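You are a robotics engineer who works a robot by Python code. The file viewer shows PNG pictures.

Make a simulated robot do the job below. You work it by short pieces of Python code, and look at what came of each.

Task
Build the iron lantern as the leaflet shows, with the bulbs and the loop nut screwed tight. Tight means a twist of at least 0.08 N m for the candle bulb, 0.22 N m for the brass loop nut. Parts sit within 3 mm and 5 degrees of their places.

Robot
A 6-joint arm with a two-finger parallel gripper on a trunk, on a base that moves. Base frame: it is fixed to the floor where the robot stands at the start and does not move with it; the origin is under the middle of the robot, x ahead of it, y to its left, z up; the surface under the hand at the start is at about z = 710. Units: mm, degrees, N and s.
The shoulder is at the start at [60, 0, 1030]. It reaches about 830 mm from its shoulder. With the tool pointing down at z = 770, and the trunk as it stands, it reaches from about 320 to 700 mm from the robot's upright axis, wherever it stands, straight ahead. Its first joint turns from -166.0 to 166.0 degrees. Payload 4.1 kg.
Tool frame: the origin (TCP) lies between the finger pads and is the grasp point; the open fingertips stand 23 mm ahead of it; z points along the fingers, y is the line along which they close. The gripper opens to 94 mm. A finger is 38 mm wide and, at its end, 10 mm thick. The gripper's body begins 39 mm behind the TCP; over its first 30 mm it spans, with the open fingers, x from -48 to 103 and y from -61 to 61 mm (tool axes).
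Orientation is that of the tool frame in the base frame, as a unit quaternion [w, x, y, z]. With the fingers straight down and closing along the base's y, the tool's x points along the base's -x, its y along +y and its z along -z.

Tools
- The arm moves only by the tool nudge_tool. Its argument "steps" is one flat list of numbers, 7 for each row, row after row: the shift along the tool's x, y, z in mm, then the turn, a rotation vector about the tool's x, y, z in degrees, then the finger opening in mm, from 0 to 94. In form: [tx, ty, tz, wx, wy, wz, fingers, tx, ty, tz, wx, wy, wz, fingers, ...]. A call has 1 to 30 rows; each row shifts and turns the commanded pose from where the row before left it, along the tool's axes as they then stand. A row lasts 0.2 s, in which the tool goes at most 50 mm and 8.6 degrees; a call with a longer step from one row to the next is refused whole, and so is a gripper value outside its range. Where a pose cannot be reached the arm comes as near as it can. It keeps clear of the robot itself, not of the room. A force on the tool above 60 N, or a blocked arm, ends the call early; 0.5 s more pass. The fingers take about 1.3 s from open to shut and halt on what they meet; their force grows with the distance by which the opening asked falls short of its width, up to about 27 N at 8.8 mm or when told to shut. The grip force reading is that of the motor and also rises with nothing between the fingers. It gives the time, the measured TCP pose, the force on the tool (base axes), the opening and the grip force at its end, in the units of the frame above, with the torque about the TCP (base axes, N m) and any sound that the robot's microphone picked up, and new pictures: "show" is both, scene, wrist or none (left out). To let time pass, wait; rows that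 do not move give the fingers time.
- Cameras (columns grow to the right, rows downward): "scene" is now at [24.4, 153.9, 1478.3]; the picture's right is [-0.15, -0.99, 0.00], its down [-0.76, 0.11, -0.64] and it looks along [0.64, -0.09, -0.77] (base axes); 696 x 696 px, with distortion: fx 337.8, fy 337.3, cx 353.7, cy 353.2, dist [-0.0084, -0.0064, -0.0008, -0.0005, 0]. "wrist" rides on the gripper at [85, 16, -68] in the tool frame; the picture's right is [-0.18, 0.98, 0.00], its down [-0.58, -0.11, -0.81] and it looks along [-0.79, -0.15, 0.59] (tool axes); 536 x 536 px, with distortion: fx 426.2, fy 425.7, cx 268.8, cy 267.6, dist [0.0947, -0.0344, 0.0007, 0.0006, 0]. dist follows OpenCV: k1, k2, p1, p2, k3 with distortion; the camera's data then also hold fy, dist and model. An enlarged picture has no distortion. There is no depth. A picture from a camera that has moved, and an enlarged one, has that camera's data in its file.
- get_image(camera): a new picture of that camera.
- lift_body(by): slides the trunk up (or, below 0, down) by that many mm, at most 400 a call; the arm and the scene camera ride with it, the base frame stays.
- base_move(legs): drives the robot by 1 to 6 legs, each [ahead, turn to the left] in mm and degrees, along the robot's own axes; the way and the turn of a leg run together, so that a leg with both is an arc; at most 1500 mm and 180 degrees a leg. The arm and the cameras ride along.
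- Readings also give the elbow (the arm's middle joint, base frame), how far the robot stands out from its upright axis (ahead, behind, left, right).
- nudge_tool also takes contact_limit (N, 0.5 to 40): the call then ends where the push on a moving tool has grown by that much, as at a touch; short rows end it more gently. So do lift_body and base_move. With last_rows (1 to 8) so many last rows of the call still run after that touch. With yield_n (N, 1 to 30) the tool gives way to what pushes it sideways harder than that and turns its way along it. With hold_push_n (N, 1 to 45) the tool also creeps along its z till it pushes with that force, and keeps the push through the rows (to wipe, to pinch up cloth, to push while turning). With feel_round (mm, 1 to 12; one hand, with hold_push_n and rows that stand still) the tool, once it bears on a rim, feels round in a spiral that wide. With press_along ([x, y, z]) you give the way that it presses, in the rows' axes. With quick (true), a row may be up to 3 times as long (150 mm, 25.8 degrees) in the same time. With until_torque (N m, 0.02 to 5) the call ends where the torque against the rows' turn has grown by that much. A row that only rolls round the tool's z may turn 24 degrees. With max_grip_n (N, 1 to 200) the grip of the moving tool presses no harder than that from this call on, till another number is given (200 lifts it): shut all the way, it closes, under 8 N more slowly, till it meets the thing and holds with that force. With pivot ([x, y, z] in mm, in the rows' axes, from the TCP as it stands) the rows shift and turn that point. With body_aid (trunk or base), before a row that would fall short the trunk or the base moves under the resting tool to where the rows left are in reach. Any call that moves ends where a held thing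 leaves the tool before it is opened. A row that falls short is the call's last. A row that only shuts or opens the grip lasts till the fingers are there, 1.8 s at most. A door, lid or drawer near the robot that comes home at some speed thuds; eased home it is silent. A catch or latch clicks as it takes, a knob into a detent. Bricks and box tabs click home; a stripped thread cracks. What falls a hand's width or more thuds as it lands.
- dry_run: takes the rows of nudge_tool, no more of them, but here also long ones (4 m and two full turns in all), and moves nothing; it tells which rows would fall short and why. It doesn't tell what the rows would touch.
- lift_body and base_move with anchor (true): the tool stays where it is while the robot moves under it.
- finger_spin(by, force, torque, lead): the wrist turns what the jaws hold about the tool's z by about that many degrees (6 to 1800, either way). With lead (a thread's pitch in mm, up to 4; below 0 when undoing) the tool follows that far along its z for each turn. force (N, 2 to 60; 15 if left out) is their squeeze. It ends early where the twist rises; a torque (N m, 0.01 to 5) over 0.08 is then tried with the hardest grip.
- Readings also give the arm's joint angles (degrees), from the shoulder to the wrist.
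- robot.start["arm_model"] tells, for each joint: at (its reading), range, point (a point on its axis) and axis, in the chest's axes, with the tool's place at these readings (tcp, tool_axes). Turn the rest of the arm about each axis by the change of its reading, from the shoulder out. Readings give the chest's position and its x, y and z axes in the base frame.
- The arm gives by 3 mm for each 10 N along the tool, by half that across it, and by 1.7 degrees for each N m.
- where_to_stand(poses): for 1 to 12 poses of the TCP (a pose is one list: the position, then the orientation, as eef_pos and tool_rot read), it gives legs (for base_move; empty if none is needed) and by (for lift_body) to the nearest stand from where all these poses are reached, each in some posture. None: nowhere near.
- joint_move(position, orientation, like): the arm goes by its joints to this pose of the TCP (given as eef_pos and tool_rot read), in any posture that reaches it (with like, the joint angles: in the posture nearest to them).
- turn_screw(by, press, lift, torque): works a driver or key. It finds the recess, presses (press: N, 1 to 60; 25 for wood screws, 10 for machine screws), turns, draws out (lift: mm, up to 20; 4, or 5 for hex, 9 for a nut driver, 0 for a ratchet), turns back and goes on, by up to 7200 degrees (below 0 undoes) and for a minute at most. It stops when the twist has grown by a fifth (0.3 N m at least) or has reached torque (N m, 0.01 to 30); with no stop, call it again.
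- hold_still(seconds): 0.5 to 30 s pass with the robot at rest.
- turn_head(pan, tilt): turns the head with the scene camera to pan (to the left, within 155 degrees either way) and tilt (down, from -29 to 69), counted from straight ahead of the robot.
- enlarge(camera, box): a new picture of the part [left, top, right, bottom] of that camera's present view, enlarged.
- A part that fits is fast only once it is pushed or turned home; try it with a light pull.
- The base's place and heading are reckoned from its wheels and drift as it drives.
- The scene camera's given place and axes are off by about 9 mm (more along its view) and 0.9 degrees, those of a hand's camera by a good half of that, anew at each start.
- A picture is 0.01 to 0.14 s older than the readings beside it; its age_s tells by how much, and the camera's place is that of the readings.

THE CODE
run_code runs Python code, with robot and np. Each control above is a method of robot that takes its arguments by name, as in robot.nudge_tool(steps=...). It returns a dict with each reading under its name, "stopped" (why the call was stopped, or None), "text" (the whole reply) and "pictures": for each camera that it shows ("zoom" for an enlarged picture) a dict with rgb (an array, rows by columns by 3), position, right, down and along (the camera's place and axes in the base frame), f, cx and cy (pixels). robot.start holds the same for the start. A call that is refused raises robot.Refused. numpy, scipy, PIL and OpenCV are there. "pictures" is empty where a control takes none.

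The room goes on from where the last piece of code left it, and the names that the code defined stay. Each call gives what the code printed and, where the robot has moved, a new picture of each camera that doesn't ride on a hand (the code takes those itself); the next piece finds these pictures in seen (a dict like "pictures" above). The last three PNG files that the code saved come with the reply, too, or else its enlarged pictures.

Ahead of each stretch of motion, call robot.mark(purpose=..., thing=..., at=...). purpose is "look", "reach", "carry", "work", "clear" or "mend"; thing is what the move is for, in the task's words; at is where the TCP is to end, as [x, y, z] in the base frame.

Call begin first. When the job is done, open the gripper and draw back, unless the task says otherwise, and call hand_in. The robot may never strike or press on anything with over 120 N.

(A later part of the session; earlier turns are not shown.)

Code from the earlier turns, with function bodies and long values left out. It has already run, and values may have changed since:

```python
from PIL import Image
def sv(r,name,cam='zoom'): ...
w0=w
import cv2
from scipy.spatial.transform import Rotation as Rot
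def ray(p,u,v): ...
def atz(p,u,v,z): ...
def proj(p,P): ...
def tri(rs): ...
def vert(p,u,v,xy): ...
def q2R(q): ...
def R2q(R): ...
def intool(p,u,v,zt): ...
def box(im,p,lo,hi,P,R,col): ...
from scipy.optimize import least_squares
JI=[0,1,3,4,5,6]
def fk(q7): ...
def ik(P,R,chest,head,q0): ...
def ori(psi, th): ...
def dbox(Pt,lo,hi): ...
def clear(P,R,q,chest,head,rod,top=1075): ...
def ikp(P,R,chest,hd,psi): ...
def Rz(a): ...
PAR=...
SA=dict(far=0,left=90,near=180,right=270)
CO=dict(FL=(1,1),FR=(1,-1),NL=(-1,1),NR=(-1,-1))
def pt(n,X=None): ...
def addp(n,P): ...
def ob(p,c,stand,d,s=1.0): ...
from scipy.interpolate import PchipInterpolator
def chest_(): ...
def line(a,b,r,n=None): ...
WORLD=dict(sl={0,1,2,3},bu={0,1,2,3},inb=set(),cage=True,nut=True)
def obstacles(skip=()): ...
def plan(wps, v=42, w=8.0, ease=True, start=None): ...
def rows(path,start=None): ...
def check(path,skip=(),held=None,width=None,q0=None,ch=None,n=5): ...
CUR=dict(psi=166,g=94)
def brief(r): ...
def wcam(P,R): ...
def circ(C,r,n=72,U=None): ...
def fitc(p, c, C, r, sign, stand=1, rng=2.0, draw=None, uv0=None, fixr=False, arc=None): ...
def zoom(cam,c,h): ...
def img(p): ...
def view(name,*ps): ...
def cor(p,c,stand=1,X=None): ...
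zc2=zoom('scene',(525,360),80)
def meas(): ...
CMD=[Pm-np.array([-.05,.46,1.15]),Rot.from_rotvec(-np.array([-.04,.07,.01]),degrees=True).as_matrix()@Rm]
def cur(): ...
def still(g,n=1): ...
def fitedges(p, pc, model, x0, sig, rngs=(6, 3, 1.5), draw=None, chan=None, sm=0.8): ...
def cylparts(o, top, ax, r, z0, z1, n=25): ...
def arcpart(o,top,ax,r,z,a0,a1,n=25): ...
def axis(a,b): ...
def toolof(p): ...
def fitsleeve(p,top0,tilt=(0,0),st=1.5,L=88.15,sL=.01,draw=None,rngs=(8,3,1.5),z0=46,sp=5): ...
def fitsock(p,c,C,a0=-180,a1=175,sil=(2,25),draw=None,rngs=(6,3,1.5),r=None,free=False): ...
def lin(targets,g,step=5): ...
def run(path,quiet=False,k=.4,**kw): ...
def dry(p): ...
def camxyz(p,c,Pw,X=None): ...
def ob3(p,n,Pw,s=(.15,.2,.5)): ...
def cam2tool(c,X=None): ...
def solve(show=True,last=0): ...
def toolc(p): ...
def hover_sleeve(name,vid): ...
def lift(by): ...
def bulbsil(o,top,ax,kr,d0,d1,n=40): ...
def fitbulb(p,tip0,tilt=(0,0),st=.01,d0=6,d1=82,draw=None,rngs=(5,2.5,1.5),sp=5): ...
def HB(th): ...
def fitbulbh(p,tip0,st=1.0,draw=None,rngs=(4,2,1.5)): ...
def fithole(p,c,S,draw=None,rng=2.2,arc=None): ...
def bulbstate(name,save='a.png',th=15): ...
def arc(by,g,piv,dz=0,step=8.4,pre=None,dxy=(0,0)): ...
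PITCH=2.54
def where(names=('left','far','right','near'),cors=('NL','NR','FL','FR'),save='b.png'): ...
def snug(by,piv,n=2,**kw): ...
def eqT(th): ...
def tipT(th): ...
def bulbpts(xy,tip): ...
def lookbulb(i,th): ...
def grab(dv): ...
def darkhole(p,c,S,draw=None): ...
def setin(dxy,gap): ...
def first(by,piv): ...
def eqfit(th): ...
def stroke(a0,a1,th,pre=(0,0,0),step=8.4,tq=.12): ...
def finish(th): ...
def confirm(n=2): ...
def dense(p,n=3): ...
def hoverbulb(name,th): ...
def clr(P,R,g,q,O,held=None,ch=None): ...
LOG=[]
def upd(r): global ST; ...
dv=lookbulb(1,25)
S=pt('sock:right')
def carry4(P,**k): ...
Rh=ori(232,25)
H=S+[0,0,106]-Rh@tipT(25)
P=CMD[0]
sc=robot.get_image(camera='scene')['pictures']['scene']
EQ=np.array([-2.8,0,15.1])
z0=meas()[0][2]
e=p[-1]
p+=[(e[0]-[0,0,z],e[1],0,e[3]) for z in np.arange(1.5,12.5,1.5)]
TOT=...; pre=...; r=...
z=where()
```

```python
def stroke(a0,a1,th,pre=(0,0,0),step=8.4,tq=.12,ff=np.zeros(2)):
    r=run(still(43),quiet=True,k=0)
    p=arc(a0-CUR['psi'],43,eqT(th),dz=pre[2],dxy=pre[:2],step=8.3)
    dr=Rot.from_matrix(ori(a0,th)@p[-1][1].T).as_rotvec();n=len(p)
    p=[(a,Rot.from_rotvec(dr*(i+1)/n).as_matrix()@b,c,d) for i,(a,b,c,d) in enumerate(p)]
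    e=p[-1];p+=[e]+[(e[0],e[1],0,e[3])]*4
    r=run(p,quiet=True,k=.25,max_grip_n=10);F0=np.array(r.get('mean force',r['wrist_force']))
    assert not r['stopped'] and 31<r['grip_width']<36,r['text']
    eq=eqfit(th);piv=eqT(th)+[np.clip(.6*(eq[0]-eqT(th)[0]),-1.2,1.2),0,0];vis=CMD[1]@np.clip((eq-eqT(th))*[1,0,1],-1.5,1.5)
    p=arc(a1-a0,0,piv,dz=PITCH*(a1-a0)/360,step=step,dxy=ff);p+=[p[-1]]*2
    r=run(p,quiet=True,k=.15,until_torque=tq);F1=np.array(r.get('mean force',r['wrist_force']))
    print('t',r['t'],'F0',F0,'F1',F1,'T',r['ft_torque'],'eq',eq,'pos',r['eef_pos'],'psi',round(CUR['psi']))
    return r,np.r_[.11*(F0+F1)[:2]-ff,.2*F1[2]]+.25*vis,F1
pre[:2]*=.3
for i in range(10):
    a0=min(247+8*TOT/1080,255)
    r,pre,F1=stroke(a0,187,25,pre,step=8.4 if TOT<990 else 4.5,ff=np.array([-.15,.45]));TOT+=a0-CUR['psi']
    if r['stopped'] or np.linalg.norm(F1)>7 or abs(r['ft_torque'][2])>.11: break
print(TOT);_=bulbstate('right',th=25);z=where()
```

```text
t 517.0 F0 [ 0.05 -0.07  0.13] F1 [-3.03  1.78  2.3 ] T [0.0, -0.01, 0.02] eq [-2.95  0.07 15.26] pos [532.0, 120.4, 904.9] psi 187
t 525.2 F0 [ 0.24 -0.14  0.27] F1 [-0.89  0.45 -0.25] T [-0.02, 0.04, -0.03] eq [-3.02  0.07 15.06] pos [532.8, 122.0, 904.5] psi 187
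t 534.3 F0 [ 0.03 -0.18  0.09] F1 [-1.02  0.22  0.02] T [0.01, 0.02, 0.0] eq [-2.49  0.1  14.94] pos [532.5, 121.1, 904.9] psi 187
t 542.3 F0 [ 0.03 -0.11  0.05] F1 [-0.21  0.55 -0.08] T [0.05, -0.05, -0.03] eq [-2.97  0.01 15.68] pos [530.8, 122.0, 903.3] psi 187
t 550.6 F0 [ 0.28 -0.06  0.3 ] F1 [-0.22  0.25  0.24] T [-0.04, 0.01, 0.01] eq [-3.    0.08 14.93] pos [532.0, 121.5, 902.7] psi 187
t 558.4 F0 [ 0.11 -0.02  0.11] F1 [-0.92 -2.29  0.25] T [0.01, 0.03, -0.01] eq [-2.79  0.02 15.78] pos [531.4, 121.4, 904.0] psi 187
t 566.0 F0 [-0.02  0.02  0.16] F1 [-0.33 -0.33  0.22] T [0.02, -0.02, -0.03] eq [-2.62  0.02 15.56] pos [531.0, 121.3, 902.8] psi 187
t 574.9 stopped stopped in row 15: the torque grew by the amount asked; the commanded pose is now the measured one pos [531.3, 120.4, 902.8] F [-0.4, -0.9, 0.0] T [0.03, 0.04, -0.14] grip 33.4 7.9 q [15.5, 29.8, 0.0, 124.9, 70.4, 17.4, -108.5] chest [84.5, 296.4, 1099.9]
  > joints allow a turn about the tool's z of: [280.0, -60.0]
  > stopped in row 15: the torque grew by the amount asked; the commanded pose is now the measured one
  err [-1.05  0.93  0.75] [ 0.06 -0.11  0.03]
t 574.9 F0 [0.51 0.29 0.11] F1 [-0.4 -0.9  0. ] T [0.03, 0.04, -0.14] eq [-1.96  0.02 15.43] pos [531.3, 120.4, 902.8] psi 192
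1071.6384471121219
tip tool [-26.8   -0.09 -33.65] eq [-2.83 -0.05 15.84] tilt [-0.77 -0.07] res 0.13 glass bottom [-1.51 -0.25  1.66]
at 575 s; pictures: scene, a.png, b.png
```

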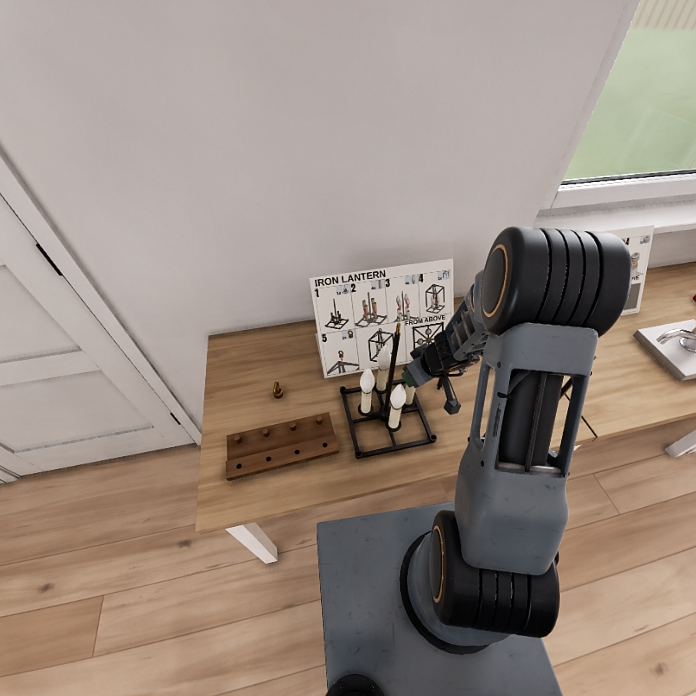

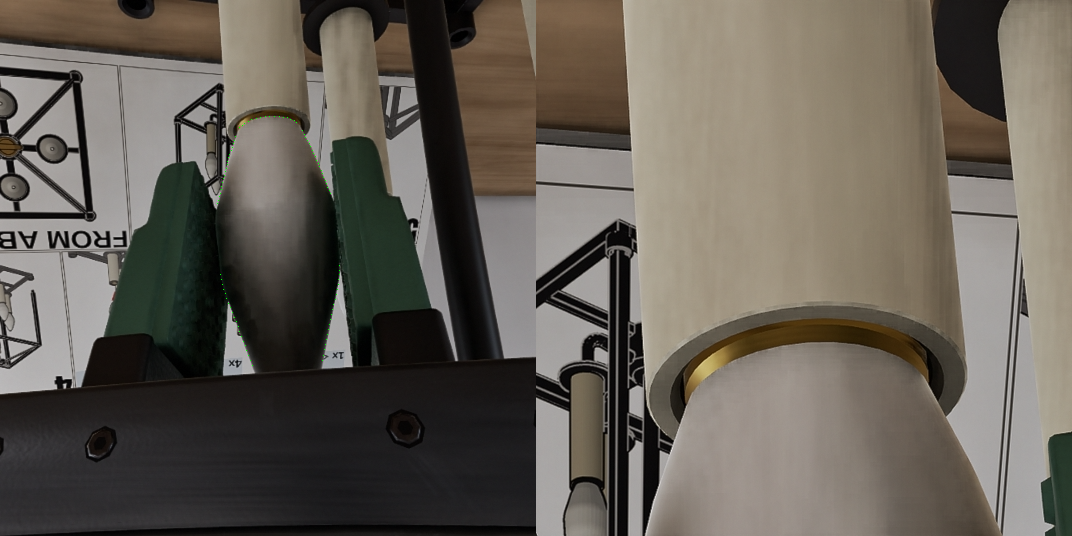

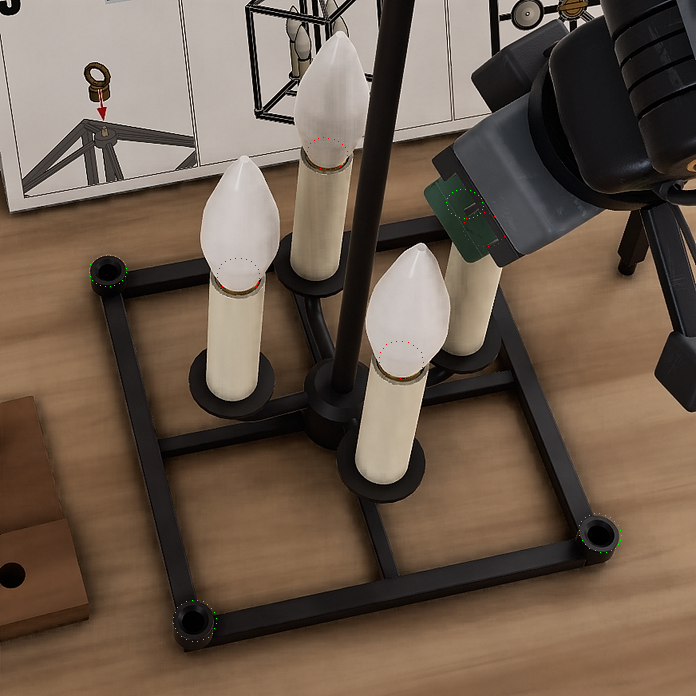

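```python
r=snug(-6,eqT(25),n=4)
if r['ft_torque'][2]<.14: r=snug(-2.5,eqT(25))
tw=confirm(2)
```

```text
snug -6 T [0.02, 0.03, 0.12] F [-0.35, -0.09, 0.09] g 33.4 8.6 rot err [-0.04 -0.22  0.59]
snug -2.5 T [-0.01, -0.03, 0.1] F [0.36, -0.42, -0.01] g 33.4 8.4 rot err [-0.08 -0.2   0.61]
twist [0.14, 0.09]
at 578 s; pictures: scene
```

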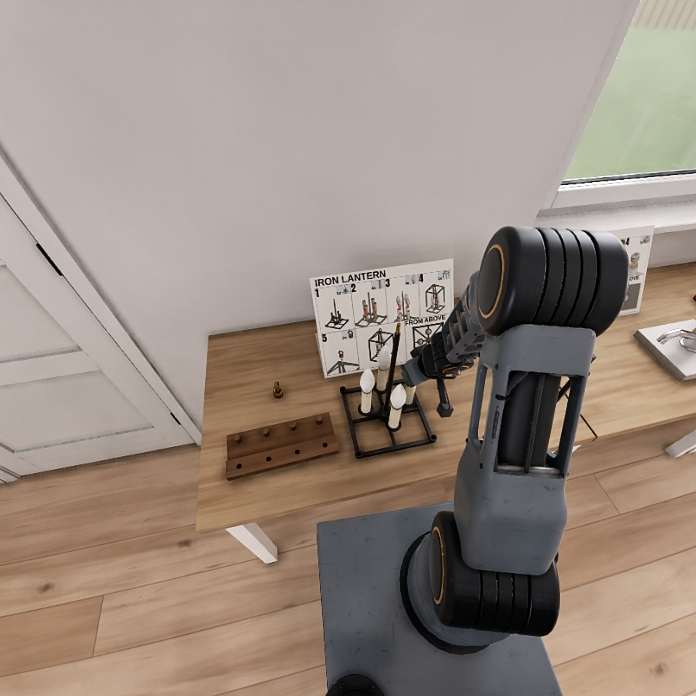

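```python
check(arc(-2.5,46,eqT(25)),skip=('sock:right',),n=3)
r=run(still(0,3),quiet=True,k=0,max_grip_n=14);print(r['gripper_force'],r['ft_torque'])
r=snug(-2.5,eqT(25));tw=confirm(1)
```

```text
rows 1 ikerr 0.0 qmin [  14.   29.  127.   81.   12. -107.] qmax [  14.   29.  127.   81.   12. -107.] maxstep 
[(('body', 'rod'), (9, 0)), (('body', 'inb:near'), (10, 0)), (('fing', 'rod'), (14, 0))]
12.9 [0.0, -0.03, 0.14]
snug -2.5 T [-0.04, -0.03, 0.24] F [0.27, -0.77, 0.76] g 33.2 12.5 rot err [-0.12 -0.28  0.63]
twist [0.23]
at 580 s; pictures: scene
```

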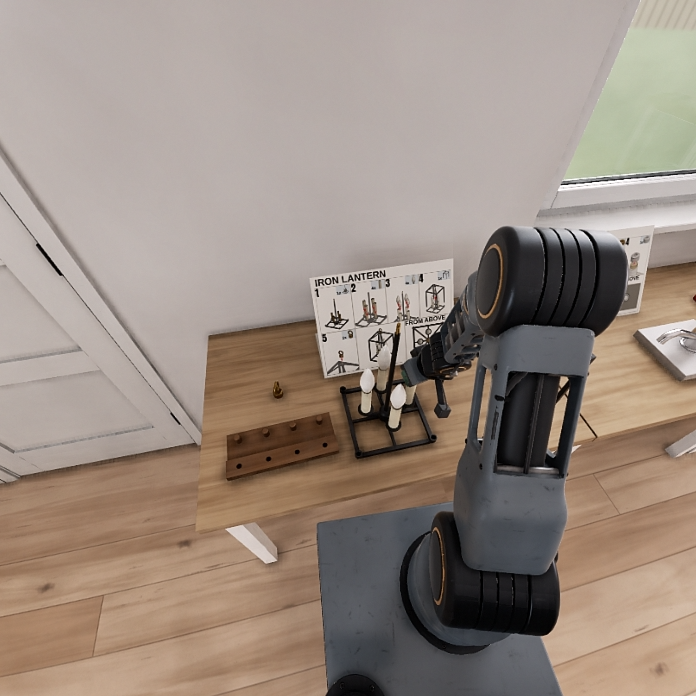

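```python
ims=[]
for p_,c,s_,h_ in ((w0,'W',0,70),(zc2,'S',1,70)):
    pc=cor(p_,c,s_);u=proj(pc,pt('hub'))[0];x0,y0=int(u[0]-h_),int(u[1]-h_);k=6
    im=cv2.resize((255*(img(p_)[y0:y0+2*h_,x0:x0+2*h_]/255.)**.6).astype('uint8'),None,fx=k,fy=k,interpolation=cv2.INTER_CUBIC)
    L=[circ(pt('hub'),13),circ(pt('hub')-[0,0,14],13),circ(pt('hub'),4.3)]+[np.linspace(pt('hub')-[0,0,3],pt('post:'+n)-[0,0,5],80) for n in CO]
    for u in proj(pc,np.concatenate(L)): cv2.circle(im,(int((u[0]-x0+.5)*k),int((u[1]-y0+.5)*k)),1,(0,255,0),-1)
    ims.append(im)
Image.fromarray(np.hstack(ims)).save('a.png')
```

```text
at 580 s; pictures: a.png
```

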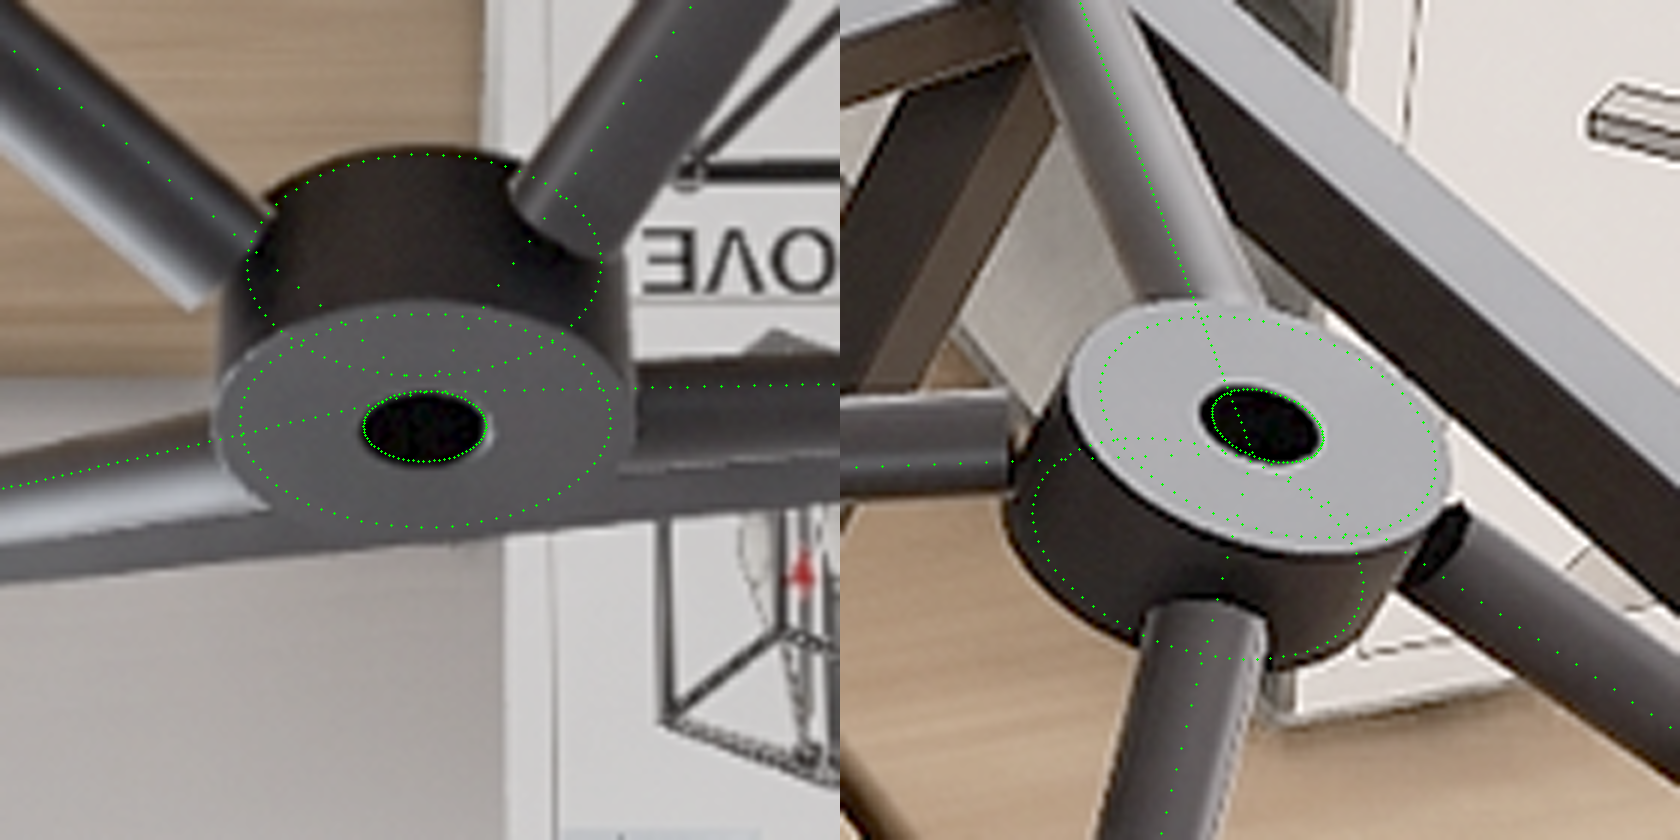

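```python
P=CMD[0].copy();a=CUR['psi'];h=np.array([np.cos(np.radians(a)),np.sin(np.radians(a)),0])
robot.mark(purpose='clear',thing='fourth candle bulb',at=list(P+15*h+[0,0,70]))
r=run(still(45),quiet=True,k=.6);print(r['grip_width'],r['ft_torque'])
WORLD['inb']=set(SA)
THC=-42;UP=np.array([np.sin(np.radians(42)),0,-np.cos(np.radians(42))])
HUBT=np.array([-18.5,0,22])+12.5*UP
Rg=ori(270+PAR['ga'],THC);G=pt('hub')-Rg@HUBT;print(G,HUBT)
p=plan([(P+15*h+[0,0,70],a+3,22,46),([500,70,1075],a+25,0,48),([480,-50,1125],250,-28,50),(G+[0,0,50],268,-40,50),(G+[0,0,22],270+PAR['ga'],THC,50)],v=38)
q=check(dense(p,2),n=6);dry(p);print(q)
ch,hd=chest_()
for T,ps in ((pt('hub')+[0,0,125],271),(pt('rod')+[0,0,102],260.7),(pt('rod')-[0,0,11],260.7)):
    R=ori(ps,THC);q,e=ik(T-R@HUBT,R,ch,hd,q);print(q.round(),e)
```

```text
45.2 [0.05, 0.03, -0.04]
[ 476.13 -107.74 1065.68] [-10.14   0.    12.71]
rows 36 ikerr 0.0 qmin [  14.   12.   97.  -55.   12. -102.] qmax [ 25.  27. 128.  75.  69. -53.] maxstep [ 1.  3.  3. 14.  6. 13.]
[(('fing', 'inb:right'), (5, 0)), (('body', 'rod'), (11, 0)), (('body', 'inb:near'), (13, 0)), (('body', 'inb:right'), (13, 0)), (('fing', 'rod'), (13, 2)), (('fing', 'cage'), (15, 35))]
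[ 25.49  18.37   0.   107.02 -55.16  38.47 -90.38]
[  26.   12.    0.   98.  -42.   49. -108.] 1.3832521182230842e-13
[-16.  12.   0.  98. -41.  83. -69.] 3.383133154451859e-10
[-16.  19.   0. 108. -44.  70. -56.] 6.92801765721637e-11
at 581 s; pictures: scene
```

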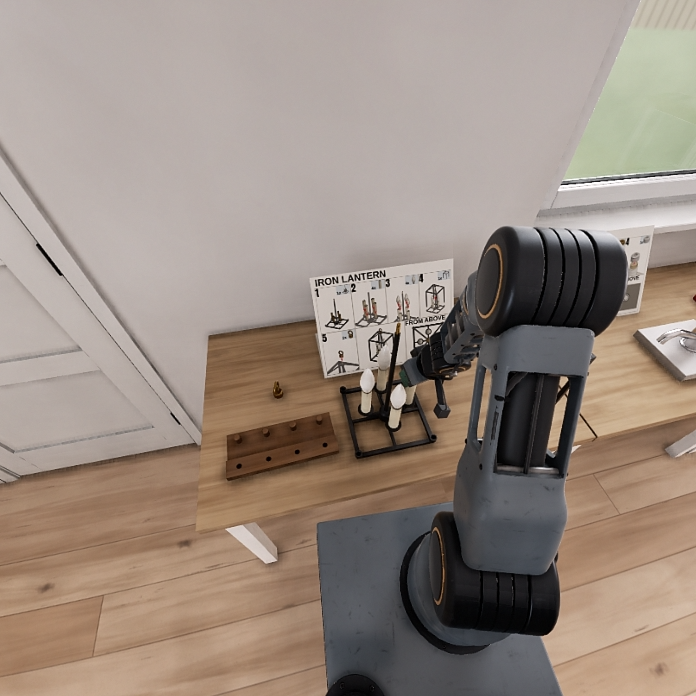

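```python
def plan(wps,v=42,w=8.0,start=None,ramp0=(.5,),ramp1=(.4,)):
    P,R=start or cur()
    h=np.cross(R[:,1],[0,0,-1]);psi=np.degrees(np.arctan2(h[1],h[0]));psi=(psi-CUR['psi']+180)%360-180+CUR['psi']
    th=np.degrees(np.arctan2(-R[2,0],-R[2,2]));dR=Rot.from_matrix(ori(psi,th).T@R).as_rotvec()
    K=np.array([np.r_[P,psi,th,CUR['g']]]+[np.r_[a,b,c,d] for a,b,c,d in wps],float)
    cost=lambda D: np.maximum(np.linalg.norm(D[:,:3],axis=1)/v,np.linalg.norm(D[:,3:5],axis=1)/w)
    s=np.r_[0,np.cumsum(cost(np.diff(K,axis=0))+1e-3)];f=PchipInterpolator(s,K)
    u=np.linspace(0,s[-1],600);c=np.r_[0,np.cumsum(cost(np.diff(f(u),axis=0))+1e-9)]
    n=max(0,int(np.ceil(c[-1]-sum(ramp0)-sum(ramp1))));wt=np.r_[ramp0,np.ones(n),ramp1]
    t=np.cumsum(wt)/wt.sum();X=f(np.interp(t*c[-1],c,u))
    return [(x[:3],ori(x[3],x[4])@Rot.from_rotvec(dR*(1-k)).as_matrix(),x[5],x[3]) for x,k in zip(X,t)]
p=plan([(P+15*h+[0,0,70],a+5,22,46),([500,70,1075],a+27,0,48),([480,-50,1125],250,-28,50),(G+[0,0,50],268,-40,50),(G+[0,0,22],270+PAR['ga'],THC,50)],v=38,ramp0=(.2,.3,.4,.55,.7),ramp1=(.6,.3))
q=check(dense(p,2),n=4);dry(p)
robot.mark(purpose='reach',thing='lantern cage',at=list(G))
r=run(p)
w30=sv(robot.get_image(camera='wrist'),'a.png','wrist');im=img(w30);pc=cor(w30,'W')
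for u in proj(pc,np.concatenate([circ(pt('hub'),14.7),circ(pt('hub'),4.5)]+[np.linspace(pt('foot:'+n),pt('post:'+n),20) for n in CO])): cv2.circle(im,tuple(map(int,u.round())),0,(0,255,0),1)
Image.fromarray(im).resize((1072,1072)).save('a.png');z30=where()
```

```text
rows 40 ikerr 0.0 qmin [  14.   12.   97.  -55.   12. -105.] qmax [ 25.  28. 128.  79.  68. -56.] maxstep [1. 2. 3. 8. 6. 6.]
[(('fing', 'inb:right'), (5, 1)), (('body', 'inb:right'), (7, 0)), (('body', 'rod'), (10, 0)), (('body', 'inb:near'), (11, 0))]
t 585.7 stopped None pos [475.9, -109.2, 1087.9] F [0.6, 0.2, -0.4] T [-0.03, -0.01, -0.02] grip 48.4 0.0 q [25.5, 18.4, 0.0, 106.8, -54.7, 38.4, -91.0] chest [84.5, 296.4, 1099.9]
  > joints allow a turn about the tool's z of: [260.0, -80.0]
  err [-0.23 -1.46  0.22] [ 0.16 -0.15  0.23]
at 586 s; pictures: scene, a.png, b.png
```

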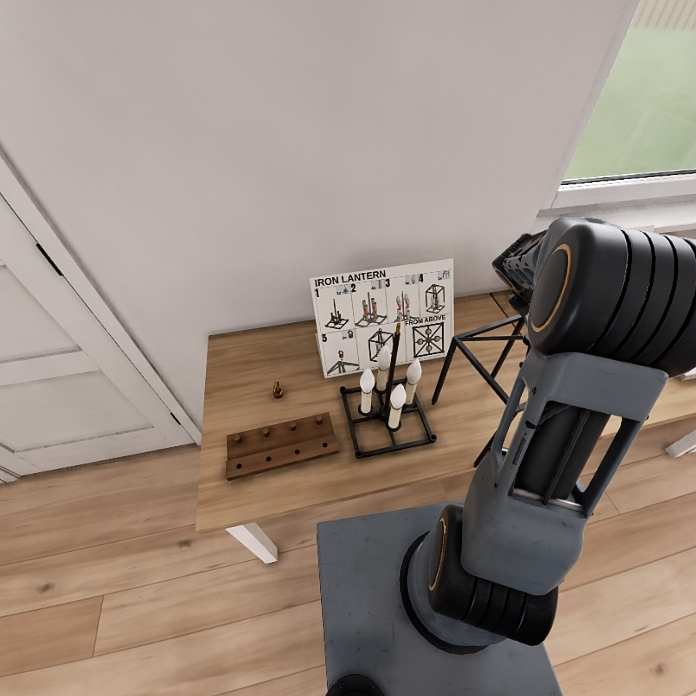

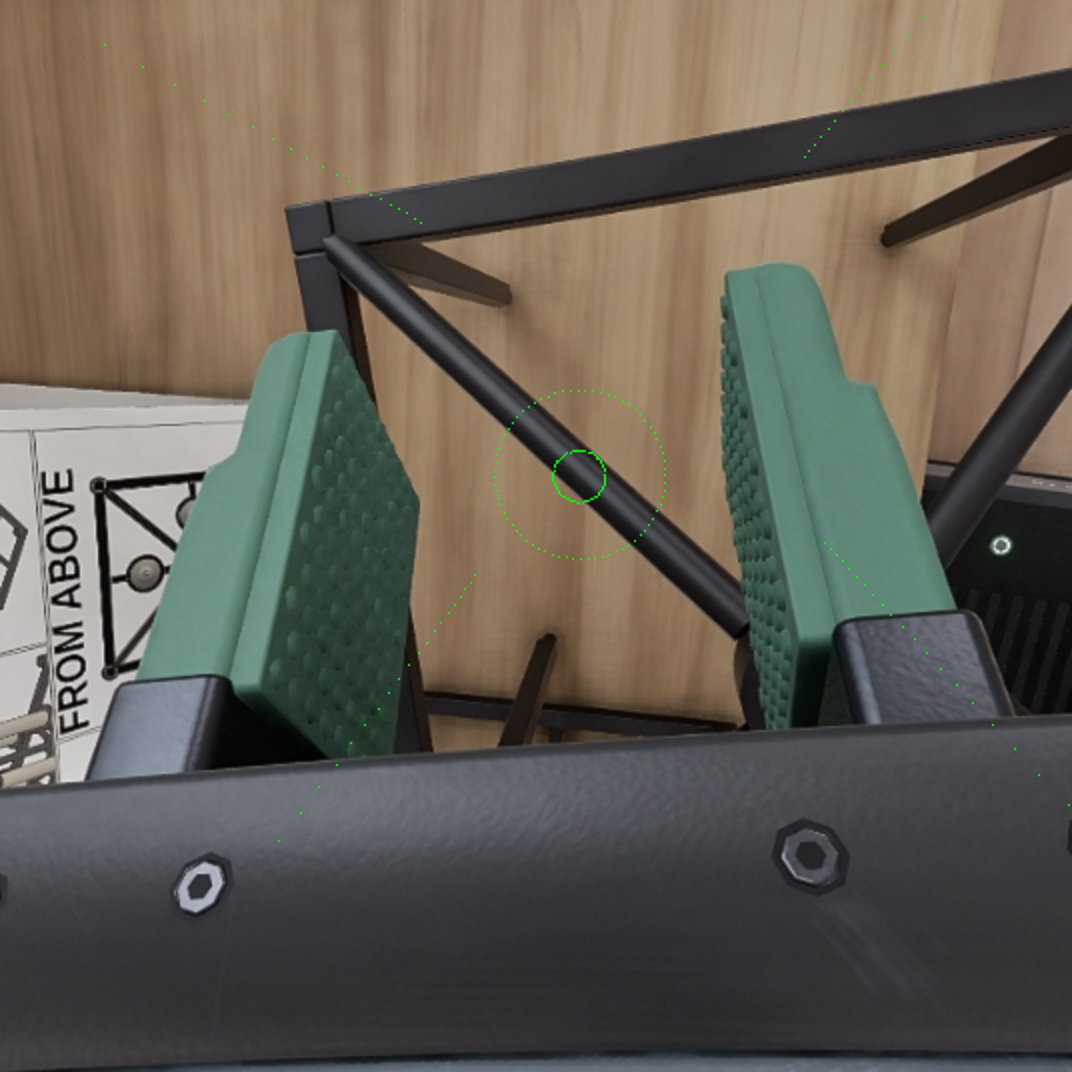

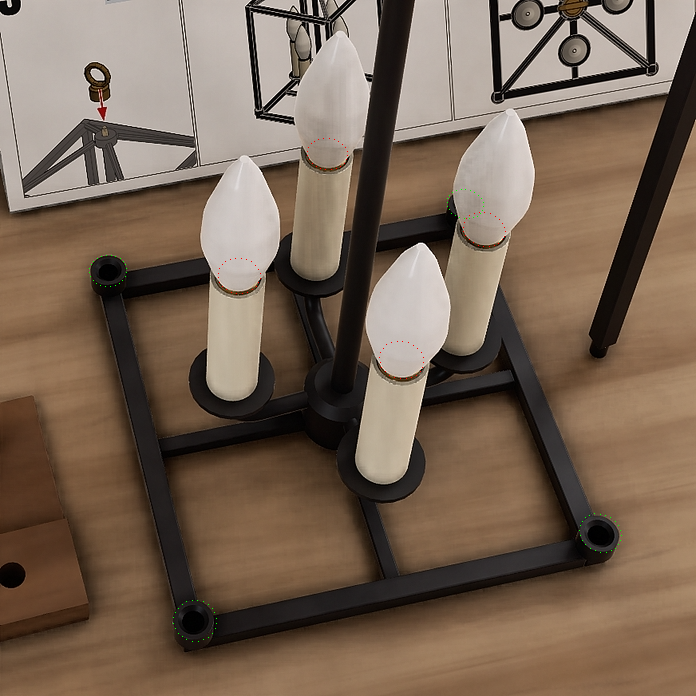

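```python
print(LOG[-1])
w31=sv(robot.get_image(camera='wrist'),'a.png','wrist');pc=cor(w30,'W')
print('diff',np.abs(img(w31).astype(float)-img(w30)).mean())
for n,uv in (('FR',(254,148.5)),('NR',(443,119)),('FL',(274.5,320))): print(n,atz(pc,*uv,PAR['tz']),pt('foot:'+n))
print('post FR',atz(pc,154.5,114,PAR['gt']))
print('scene FL',atz(cor(z30,'S'),598,351,PAR['tz']))
zc3=zoom('scene',(485,385),90);Image.fromarray(img(zc3)).save('b.png')
O={'cage':obstacles()['cage']};q=np.array([14,29,0,127,81,12,-107.])
for i,(a_,b_,g_,ps) in enumerate(p):
    q,e=ik(a_,b_,*chest_(),q);m=clr(a_,b_,g_,q,O);k=min(m,key=m.get);print(i,a_.round(),round(ps),q[JI].round(),k[0],round(m[k]))
```

```text
t: 585.7
eef_pos: [475.9, -109.2, 1087.9]
tool_rot: [0.249, 0.667, -0.654, 0.256]
wrist_force: [0.6, 0.2, -0.4]
ft_torque: [-0.03, -0.01, -0.02]
grip_width: 48.4
gripper_force: 0.0
joint angles: [25.5, 18.4, 0.0, 106.8, -54.7, 38.4, -91.0]
elbow: [242.0, 198.3, 1384.9]
joints allow a turn about the tool's z of: [260.0, -80.0]
trunk travel left (down, up): [-529.0, 61.0]
robot x, y, heading: [83.1, 298.9, -13.9]
stands out: [523.0, 261.0, 276.0, 335.0]
chest position: [84.5, 296.4, 1099.9]
chest axes: [[0.971, -0.2389, 0.0], [0.2389, 0.971, 0.0], [0.0, 0.0, 1.0]]
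head pan, tilt: [-8.5, 50.0]
diff 4.436265500853939
FR [ 535.23 -162.63  711.51] [ 577.96 -207.18  711.51]
NR [ 338.96 -166.15  711.51] [ 377.69 -210.53  711.51]
FL [534.66  37.01 711.51] [574.61  -6.91 711.51]
post FR [ 538.28 -164.08  990.27]
scene FL [534.39  34.78 711.51]
0 [530. 122. 909.] 182 [  14.   28.  127.   76.   12. -103.] body 73
1 [528. 122. 920.] 182 [ 14.  26. 128.  68.  13. -95.] body 72
2 [525. 122. 935.] 183 [ 14.  23. 128.  58.  15. -86.] body 71
3 [520. 121. 955.] 185 [ 15.  20. 128.  45.  18. -74.] body 70
4 [516. 120. 980.] 187 [ 15.  16. 127.  33.  23. -65.] body 70
5 [ 510.  111. 1014.] 193 [ 16.  13. 122.  19.  34. -57.] fing 72
6 [ 506.   98. 1040.] 198 [ 16.  12. 117.  11.  45. -56.] fing 62
7 [ 503.   84. 1061.] 203 [ 17.  13. 112.   5.  53. -57.] fing 60
8 [ 500.   69. 1076.] 209 [ 17.  14. 107.  -0.  59. -59.] fing 63
9 [ 496.   52. 1088.] 215 [ 17.  15. 104.  -5.  64. -64.] fing 71
10 [ 492.   35. 1099.] 222 [ 18.  15. 101. -10.  67. -69.] fing 74
11 [ 489.   16. 1109.] 228 [ 18.  16.  99. -15.  68. -74.] fing 71
12 [ 486.   -3. 1117.] 235 [ 19.  16.  98. -20.  68. -80.] fing 69
13 [ 483.  -23. 1122.] 241 [ 20.  17.  97. -24.  66. -85.] fing 67
14 [ 481.  -43. 1125.] 248 [ 21.  17.  98. -29.  63. -89.] fing 64
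15 [ 479.  -65. 1125.] 254 [ 22.  17.  99. -35.  58. -93.] fing 54
16 [ 477.  -90. 1122.] 261 [ 24.  17. 100. -40.  52. -96.] fing 45
17 [ 476. -107. 1117.] 267 [ 25.  17. 102. -47.  45. -97.] fing 37
18 [ 476. -108. 1099.] 270 [ 25.  18. 106. -52.  40. -93.] fing 23
19 [ 476. -108. 1088.] 271 [ 25.  18. 107. -55.  38. -90.] fing 15
at 586 s; pictures: a.png, b.png
```

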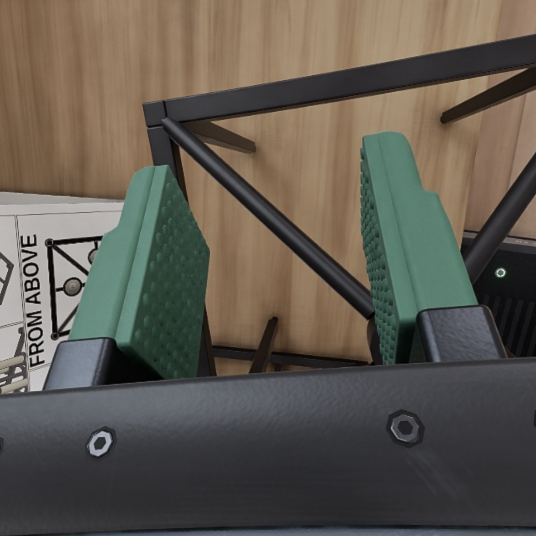

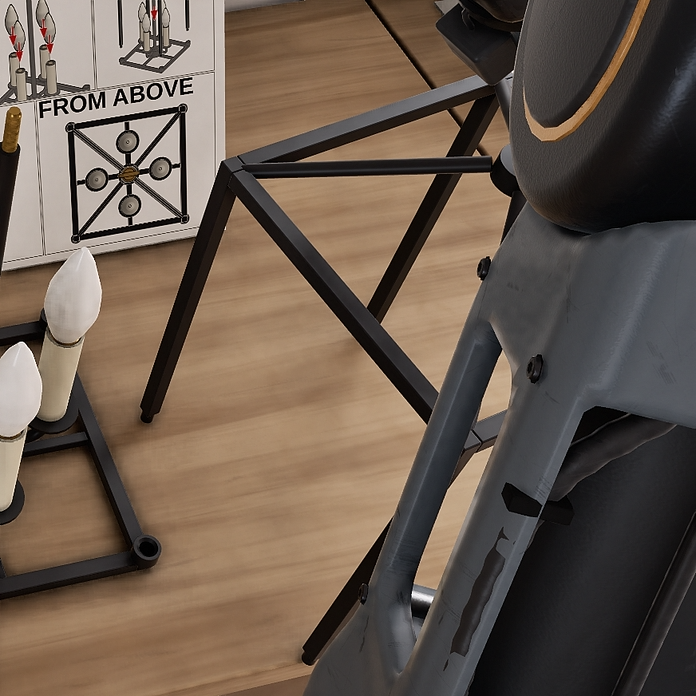

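```python
PAR['gx'],PAR['gy']=436.3,-65.4
Rg=ori(270+PAR['ga'],THC);G=pt('hub')-Rg@HUBT
p=plan([((CMD[0]+G+[0,0,22])/2+[0,0,4],271,THC,50),(G+[0,0,21],270+PAR['ga'],THC,50)],v=25);check(dense(p,2),n=3);dry(p)
robot.mark(purpose='reach',thing='lantern cage',at=list(G))
r=run(p)
def lookcage():
    w=robot.get_image(camera='wrist')['pictures']['wrist'];im=img(w);pc=cor(w,'W')
    for u in proj(pc,np.concatenate([circ(pt('hub'),14.7),circ(pt('hub'),4.5)]+[np.linspace(pt('foot:'+n),pt('post:'+n),20) for n in CO]+[np.linspace(pt('hub')-[0,0,1],pt('post:'+n)-[0,0,5],40) for n in CO])): cv2.circle(im,tuple(map(int,u.round())),0,(0,255,0),1)
    Image.fromarray(im).resize((1072,1072)).save('a.png');return w
w32=lookcage()
```

```text
rows 8 ikerr 0.0 qmin [ 24.   9. 108. -59.  37. -90.] qmax [ 25.  17. 120. -55.  38. -84.] maxstep [0. 2. 2. 1. 0. 1.]
[(('fing', 'cage'), (10, 4)), (('body', 'cage'), (44, 0)), (('bump', 'cage'), (47, 0))]
t 587.0 stopped None pos [436.5, -63.7, 1086.1] F [0.8, -0.5, 0.9] T [-0.02, 0.04, -0.01] grip 48.4 0.2 q [24.1, 9.2, 0.0, 119.6, -58.6, 37.2, -84.9] chest [84.4, 296.4, 1099.9]
  > joints allow a turn about the tool's z of: [250.0, -80.0]
  err [ 0.22  0.73 -0.58] [ 0.16 -0.15  0.23]
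at 587 s; pictures: scene, a.png
```

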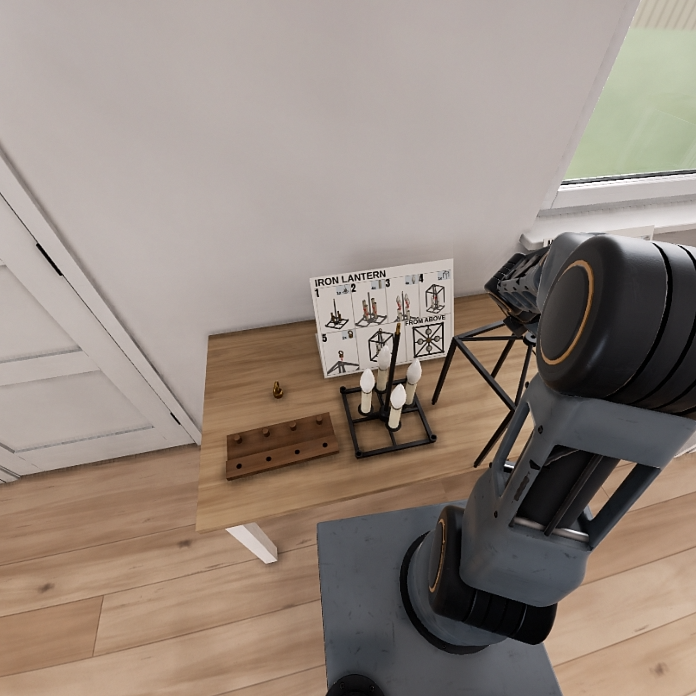

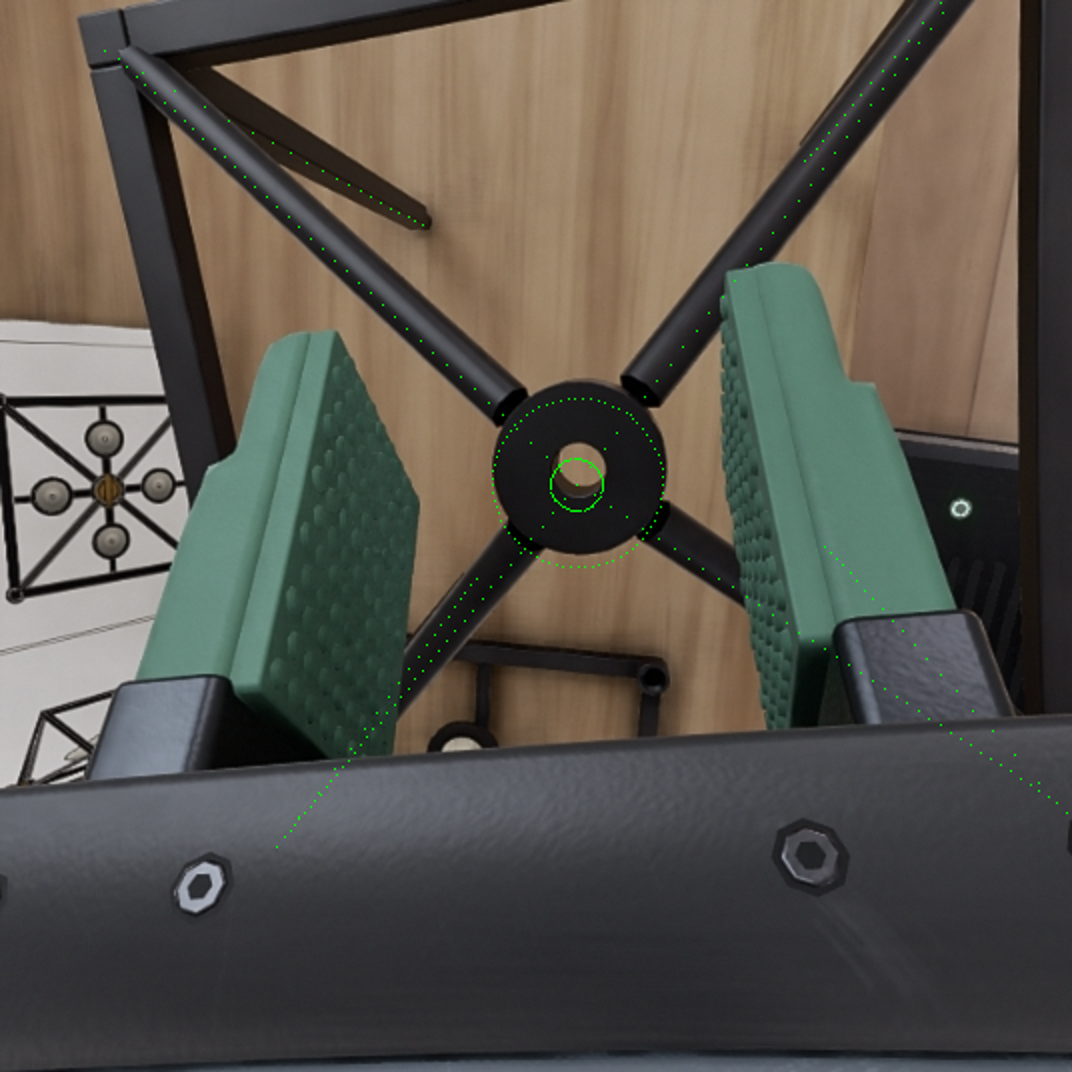

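```python
pc=cor(w32,'W');Hh=atz(pc,289.7,234.3,PAR['hz']);Pt,Rt=toolc(w32);dv=Hh-[0,0,1]-Rg@HUBT-Pt;print(Hh,dv)
G=CMD[0]+dv;a=CUR['psi']
p=[(CMD[0]+dv*[min(1,2*t),min(1,2*t),t],Rg,44,a) for t in (.2,.45,.7,.88,1)]
r=run(p,contact_limit=5,k=.2);assert not r['stopped']
r=run(still(0,5),max_grip_n=200,k=.2)
w33=robot.get_image(camera='wrist')['pictures']['wrist'];wz=zoom('wrist',(280,235),100)
Image.fromarray(np.hstack([img(w33),img(wz)])).save('a.png')
```

```text
[ 435.43  -68.05 1049.45] [ -1.29  -1.62 -22.57]
t 588.4 stopped None pos [435.8, -66.8, 1065.0] F [-0.1, 0.5, -0.3] T [-0.02, 0.01, 0.0] grip 44.4 0.3 q [24.4, 11.6, 0.0, 121.0, -63.1, 35.2, -79.6] chest [84.5, 296.4, 1099.9]
  > joints allow a turn about the tool's z of: [250.0, -90.0]
  err [ 0.72 -1.04  1.12] [ 0.13 -0.12  0.31]
t 589.9 stopped None pos [436.0, -66.7, 1065.1] F [1.1, -0.1, 0.0] T [0.07, 0.04, -0.13] grip 29.9 26.9 q [24.3, 11.7, 0.0, 120.8, -63.0, 35.6, -79.3] chest [84.6, 296.4, 1099.9]
  > mean force: [0.87, -0.09, 0.13]
  > joints allow a turn about the tool's z of: [250.0, -90.0]
  err [ 0.77 -0.74  1.  ] [ 0.13 -0.15 -0.34]
at 590 s; pictures: scene, a.png
```

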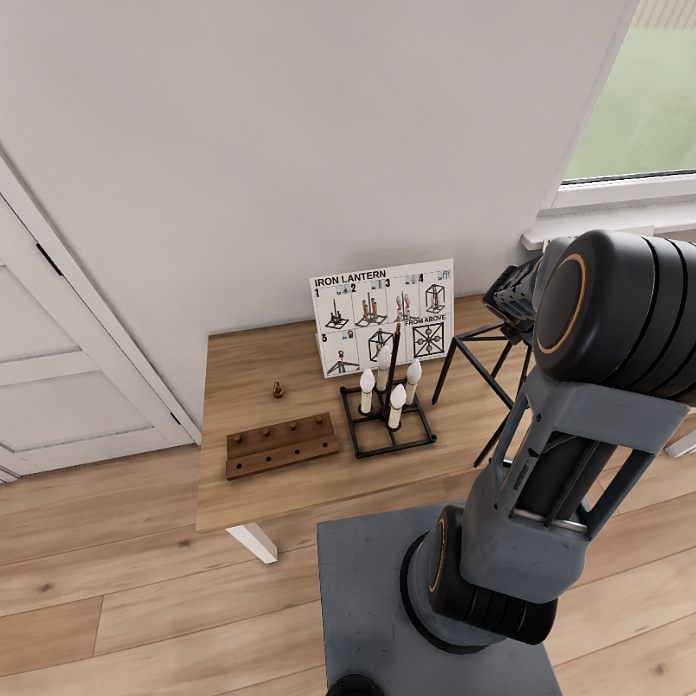

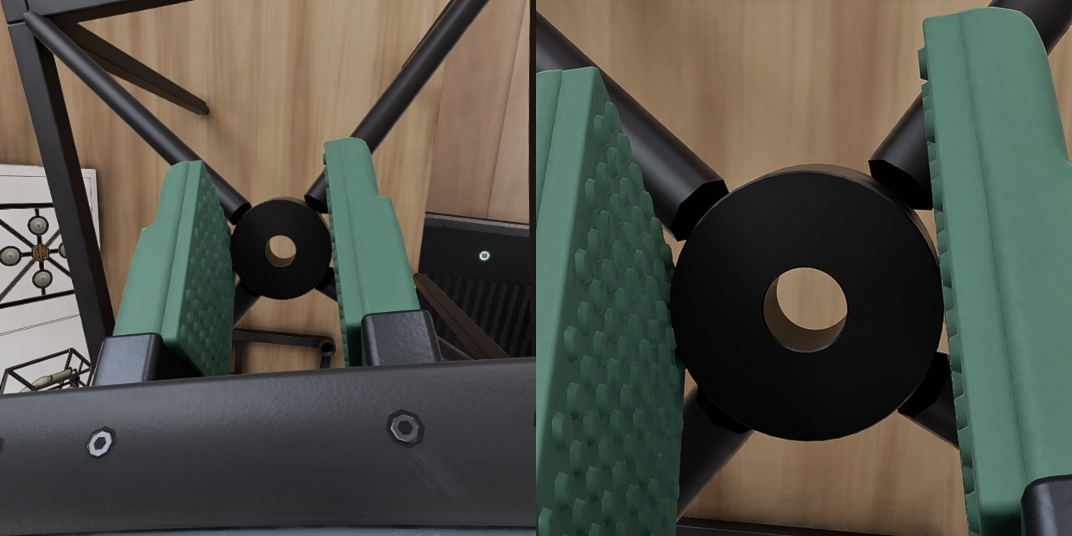

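```python
Pt,Rt=toolc(w33);Hh=atz(cor(wz,'W'),269,310,PAR['hz']-1);HT=Rt.T@(Hh-Pt);print(HT)
yl=Rz(PAR['ba'])[:,1];Rl=ori(270+PAR['ba'],THC);ZL=PAR['hz']+122
C0=np.array([PAR['bx'],PAR['by']+.6,ZL]);P=CMD[0]
robot.mark(purpose='carry',thing='lantern cage',at=list(C0-[0,0,110]-Rl@HT))
p=plan([(P+[0,0,35],CUR['psi'],THC,0),(P+[35,8,100],266,THC,0),(C0-205*yl-Rl@HT,270+PAR['ba'],THC,0)],v=20,ramp0=(.2,.4,.7),ramp1=(.7,.4,.2));p+=[p[-1]]*2;dry(p)
r=run(p)
w34=robot.get_image(camera='wrist')['pictures']['wrist'];Image.fromarray(np.hstack([img(w33),img(w34)])).save('a.png')
z34=zoom('scene',(440,370),105);Image.fromarray(img(z34)).save('b.png')
```

```text
[-9.79  0.05 12.22]
t 593.3 stopped None pos [517.6, -20.6, 1186.3] F [-0.2, -0.8, -8.5] T [0.02, -0.03, 0.01] grip 29.9 27.0 q [11.3, 13.3, 0.0, 96.0, -45.2, 65.3, -88.2] chest [84.8, 296.2, 1099.9]
  > mean force: [-0.08, 0.58, -8.55]
  > joints allow a turn about the tool's z of: [260.0, -80.0]
  err [-0.78  1.01 -0.78] [-0.05  0.1   0.04]
at 593 s; pictures: scene, a.png, b.png
```

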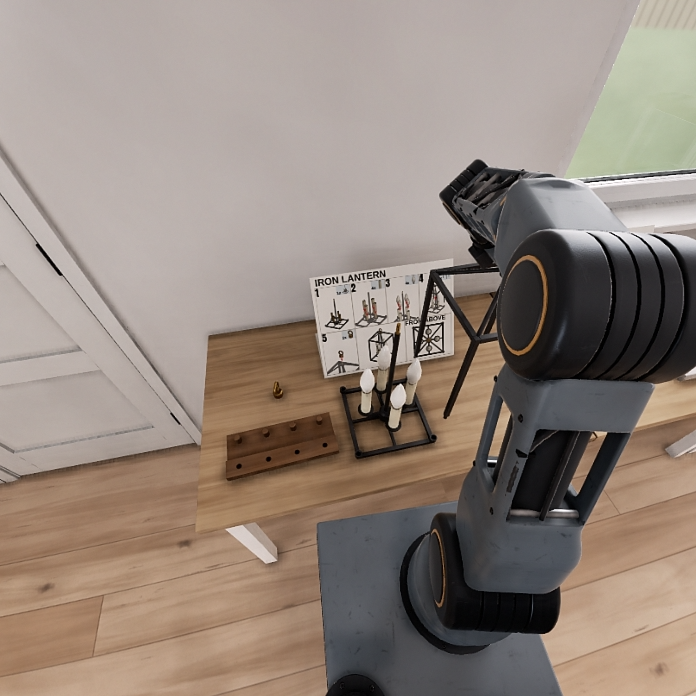

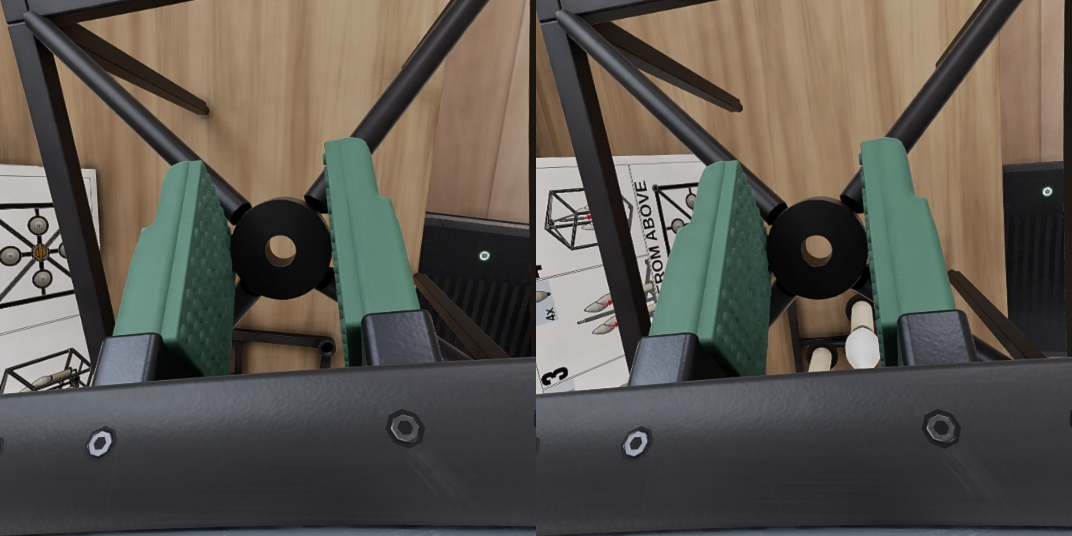

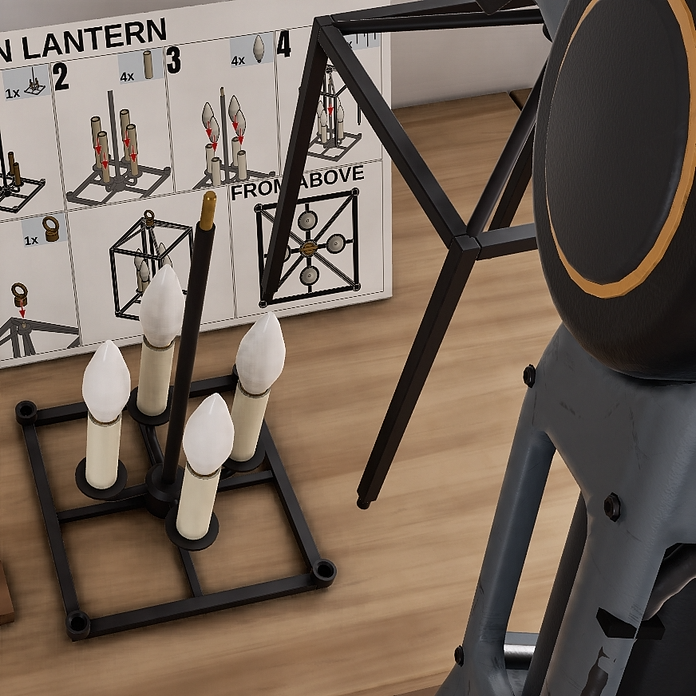

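```python
def cpt(n):
    k=n.split(':')
    if k[0]=='hub': return np.zeros(3)
    return np.array([CO[k[1]][0]*PAR['bh'],CO[k[1]][1]*PAR['bh'],(PAR['tz'] if k[0]=='foot' else PAR['gt'])-PAR['hz']])
def fitcage(obs,H0,yaw):
    def f(x):
        R=Rot.from_euler('zxy',[x[3],x[4],x[5]],degrees=True).as_matrix()
        return np.concatenate([((proj(pc,[x[:3]+R@cpt(n) for n in d])-np.array(list(d.values())))/s).ravel() for pc,d,s in obs]+[(x[:3]-H0)/1.5])
    s=least_squares(f,np.r_[H0,yaw,0,0]);x=s.x;R=Rot.from_euler('zxy',x[3:],degrees=True).as_matrix()
    print('pose',x,'res',s.fun.round(1));A=Rz(PAR['ba'])
    for n in CO: print(n,A.T@(x[:3]+R@cpt('foot:'+n)-[PAR['bx'],PAR['by'],0]))
    return x,R
Pt,Rt=toolc(w34)
x,Rc_=fitcage([(cor(z34,'S'),{'foot:NL':(362,503),'post:FL':(324,20),'post:NL':(464,242)},1.),(cor(w34,'W'),{'hub':(280.5,251),'foot:FR':(203,108),'post:FR':(14,11)},2.)],Pt+Rt@HT,PAR['ba'])
pc=cor(z34,'S');print(proj(pc,[pt('cor:'+n) for n in ('FL','NL','NR')]+[pt('rod')]))
```

```text
pose [ 518.69  -22.25 1170.41   -9.14   -0.48    0.24] res [-1.9  2.1  0.2  0.8  0.9  1.2 -1.3  1.5 -0.4 -0.  -1.9 -2.6  0.5  0.4  0.5]
FL [  99.3  -106.71  831.31]
FR [  99.8  -307.01  833.09]
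NL [-101.   -107.21  831.88]
NR [-100.5  -307.5   833.67]
[[ 25.68 409.25]
 [ 78.51 622.08]
 [324.93 568.74]
 [211.03 194.51]]
at 593 s; pictures: none, as the robot has not moved
```

```python
Ht=np.array([PAR['bx']-.2,PAR['by']+.6,1094.]);T=CMD[0]+Ht-x[:3];a=CUR['psi']-.1
p=plan([(T-75*yl+[0,0,74],a,THC,0),(T-12*yl+[0,0,42],a,THC,0),(T,a,THC,0)],v=22,ramp0=(.2,.45,.75),ramp1=(.7,.4,.2));p+=[p[-1]]*2;dry(p)
r=run(p)
w35=robot.get_image(camera='wrist')['pictures']['wrist'];w35z=zoom('wrist',(281,248),45);Image.fromarray(np.hstack([img(w35),img(w35z)])).save('a.png')
z35=where(names=());z35t=zoom('scene',(400,325),70);Image.fromarray(img(z35t)).save('c.png')
```

```text
t 597.0 stopped None pos [550.6, 181.3, 1107.4] F [0.2, -0.6, -8.5] T [0.0, 0.02, 0.01] grip 29.9 27.2 q [-16.0, 16.5, 0.0, 105.4, -43.1, 73.8, -60.1] chest [84.3, 295.9, 1099.1]
  > mean force: [0.0, 0.15, -8.36]
  > joints allow a turn about the tool's z of: [230.0, -110.0]
  err [ 0.16  0.43 -2.96] [-0.05  0.1   0.14]
at 597 s; pictures: scene, a.png, b.png, c.png
```

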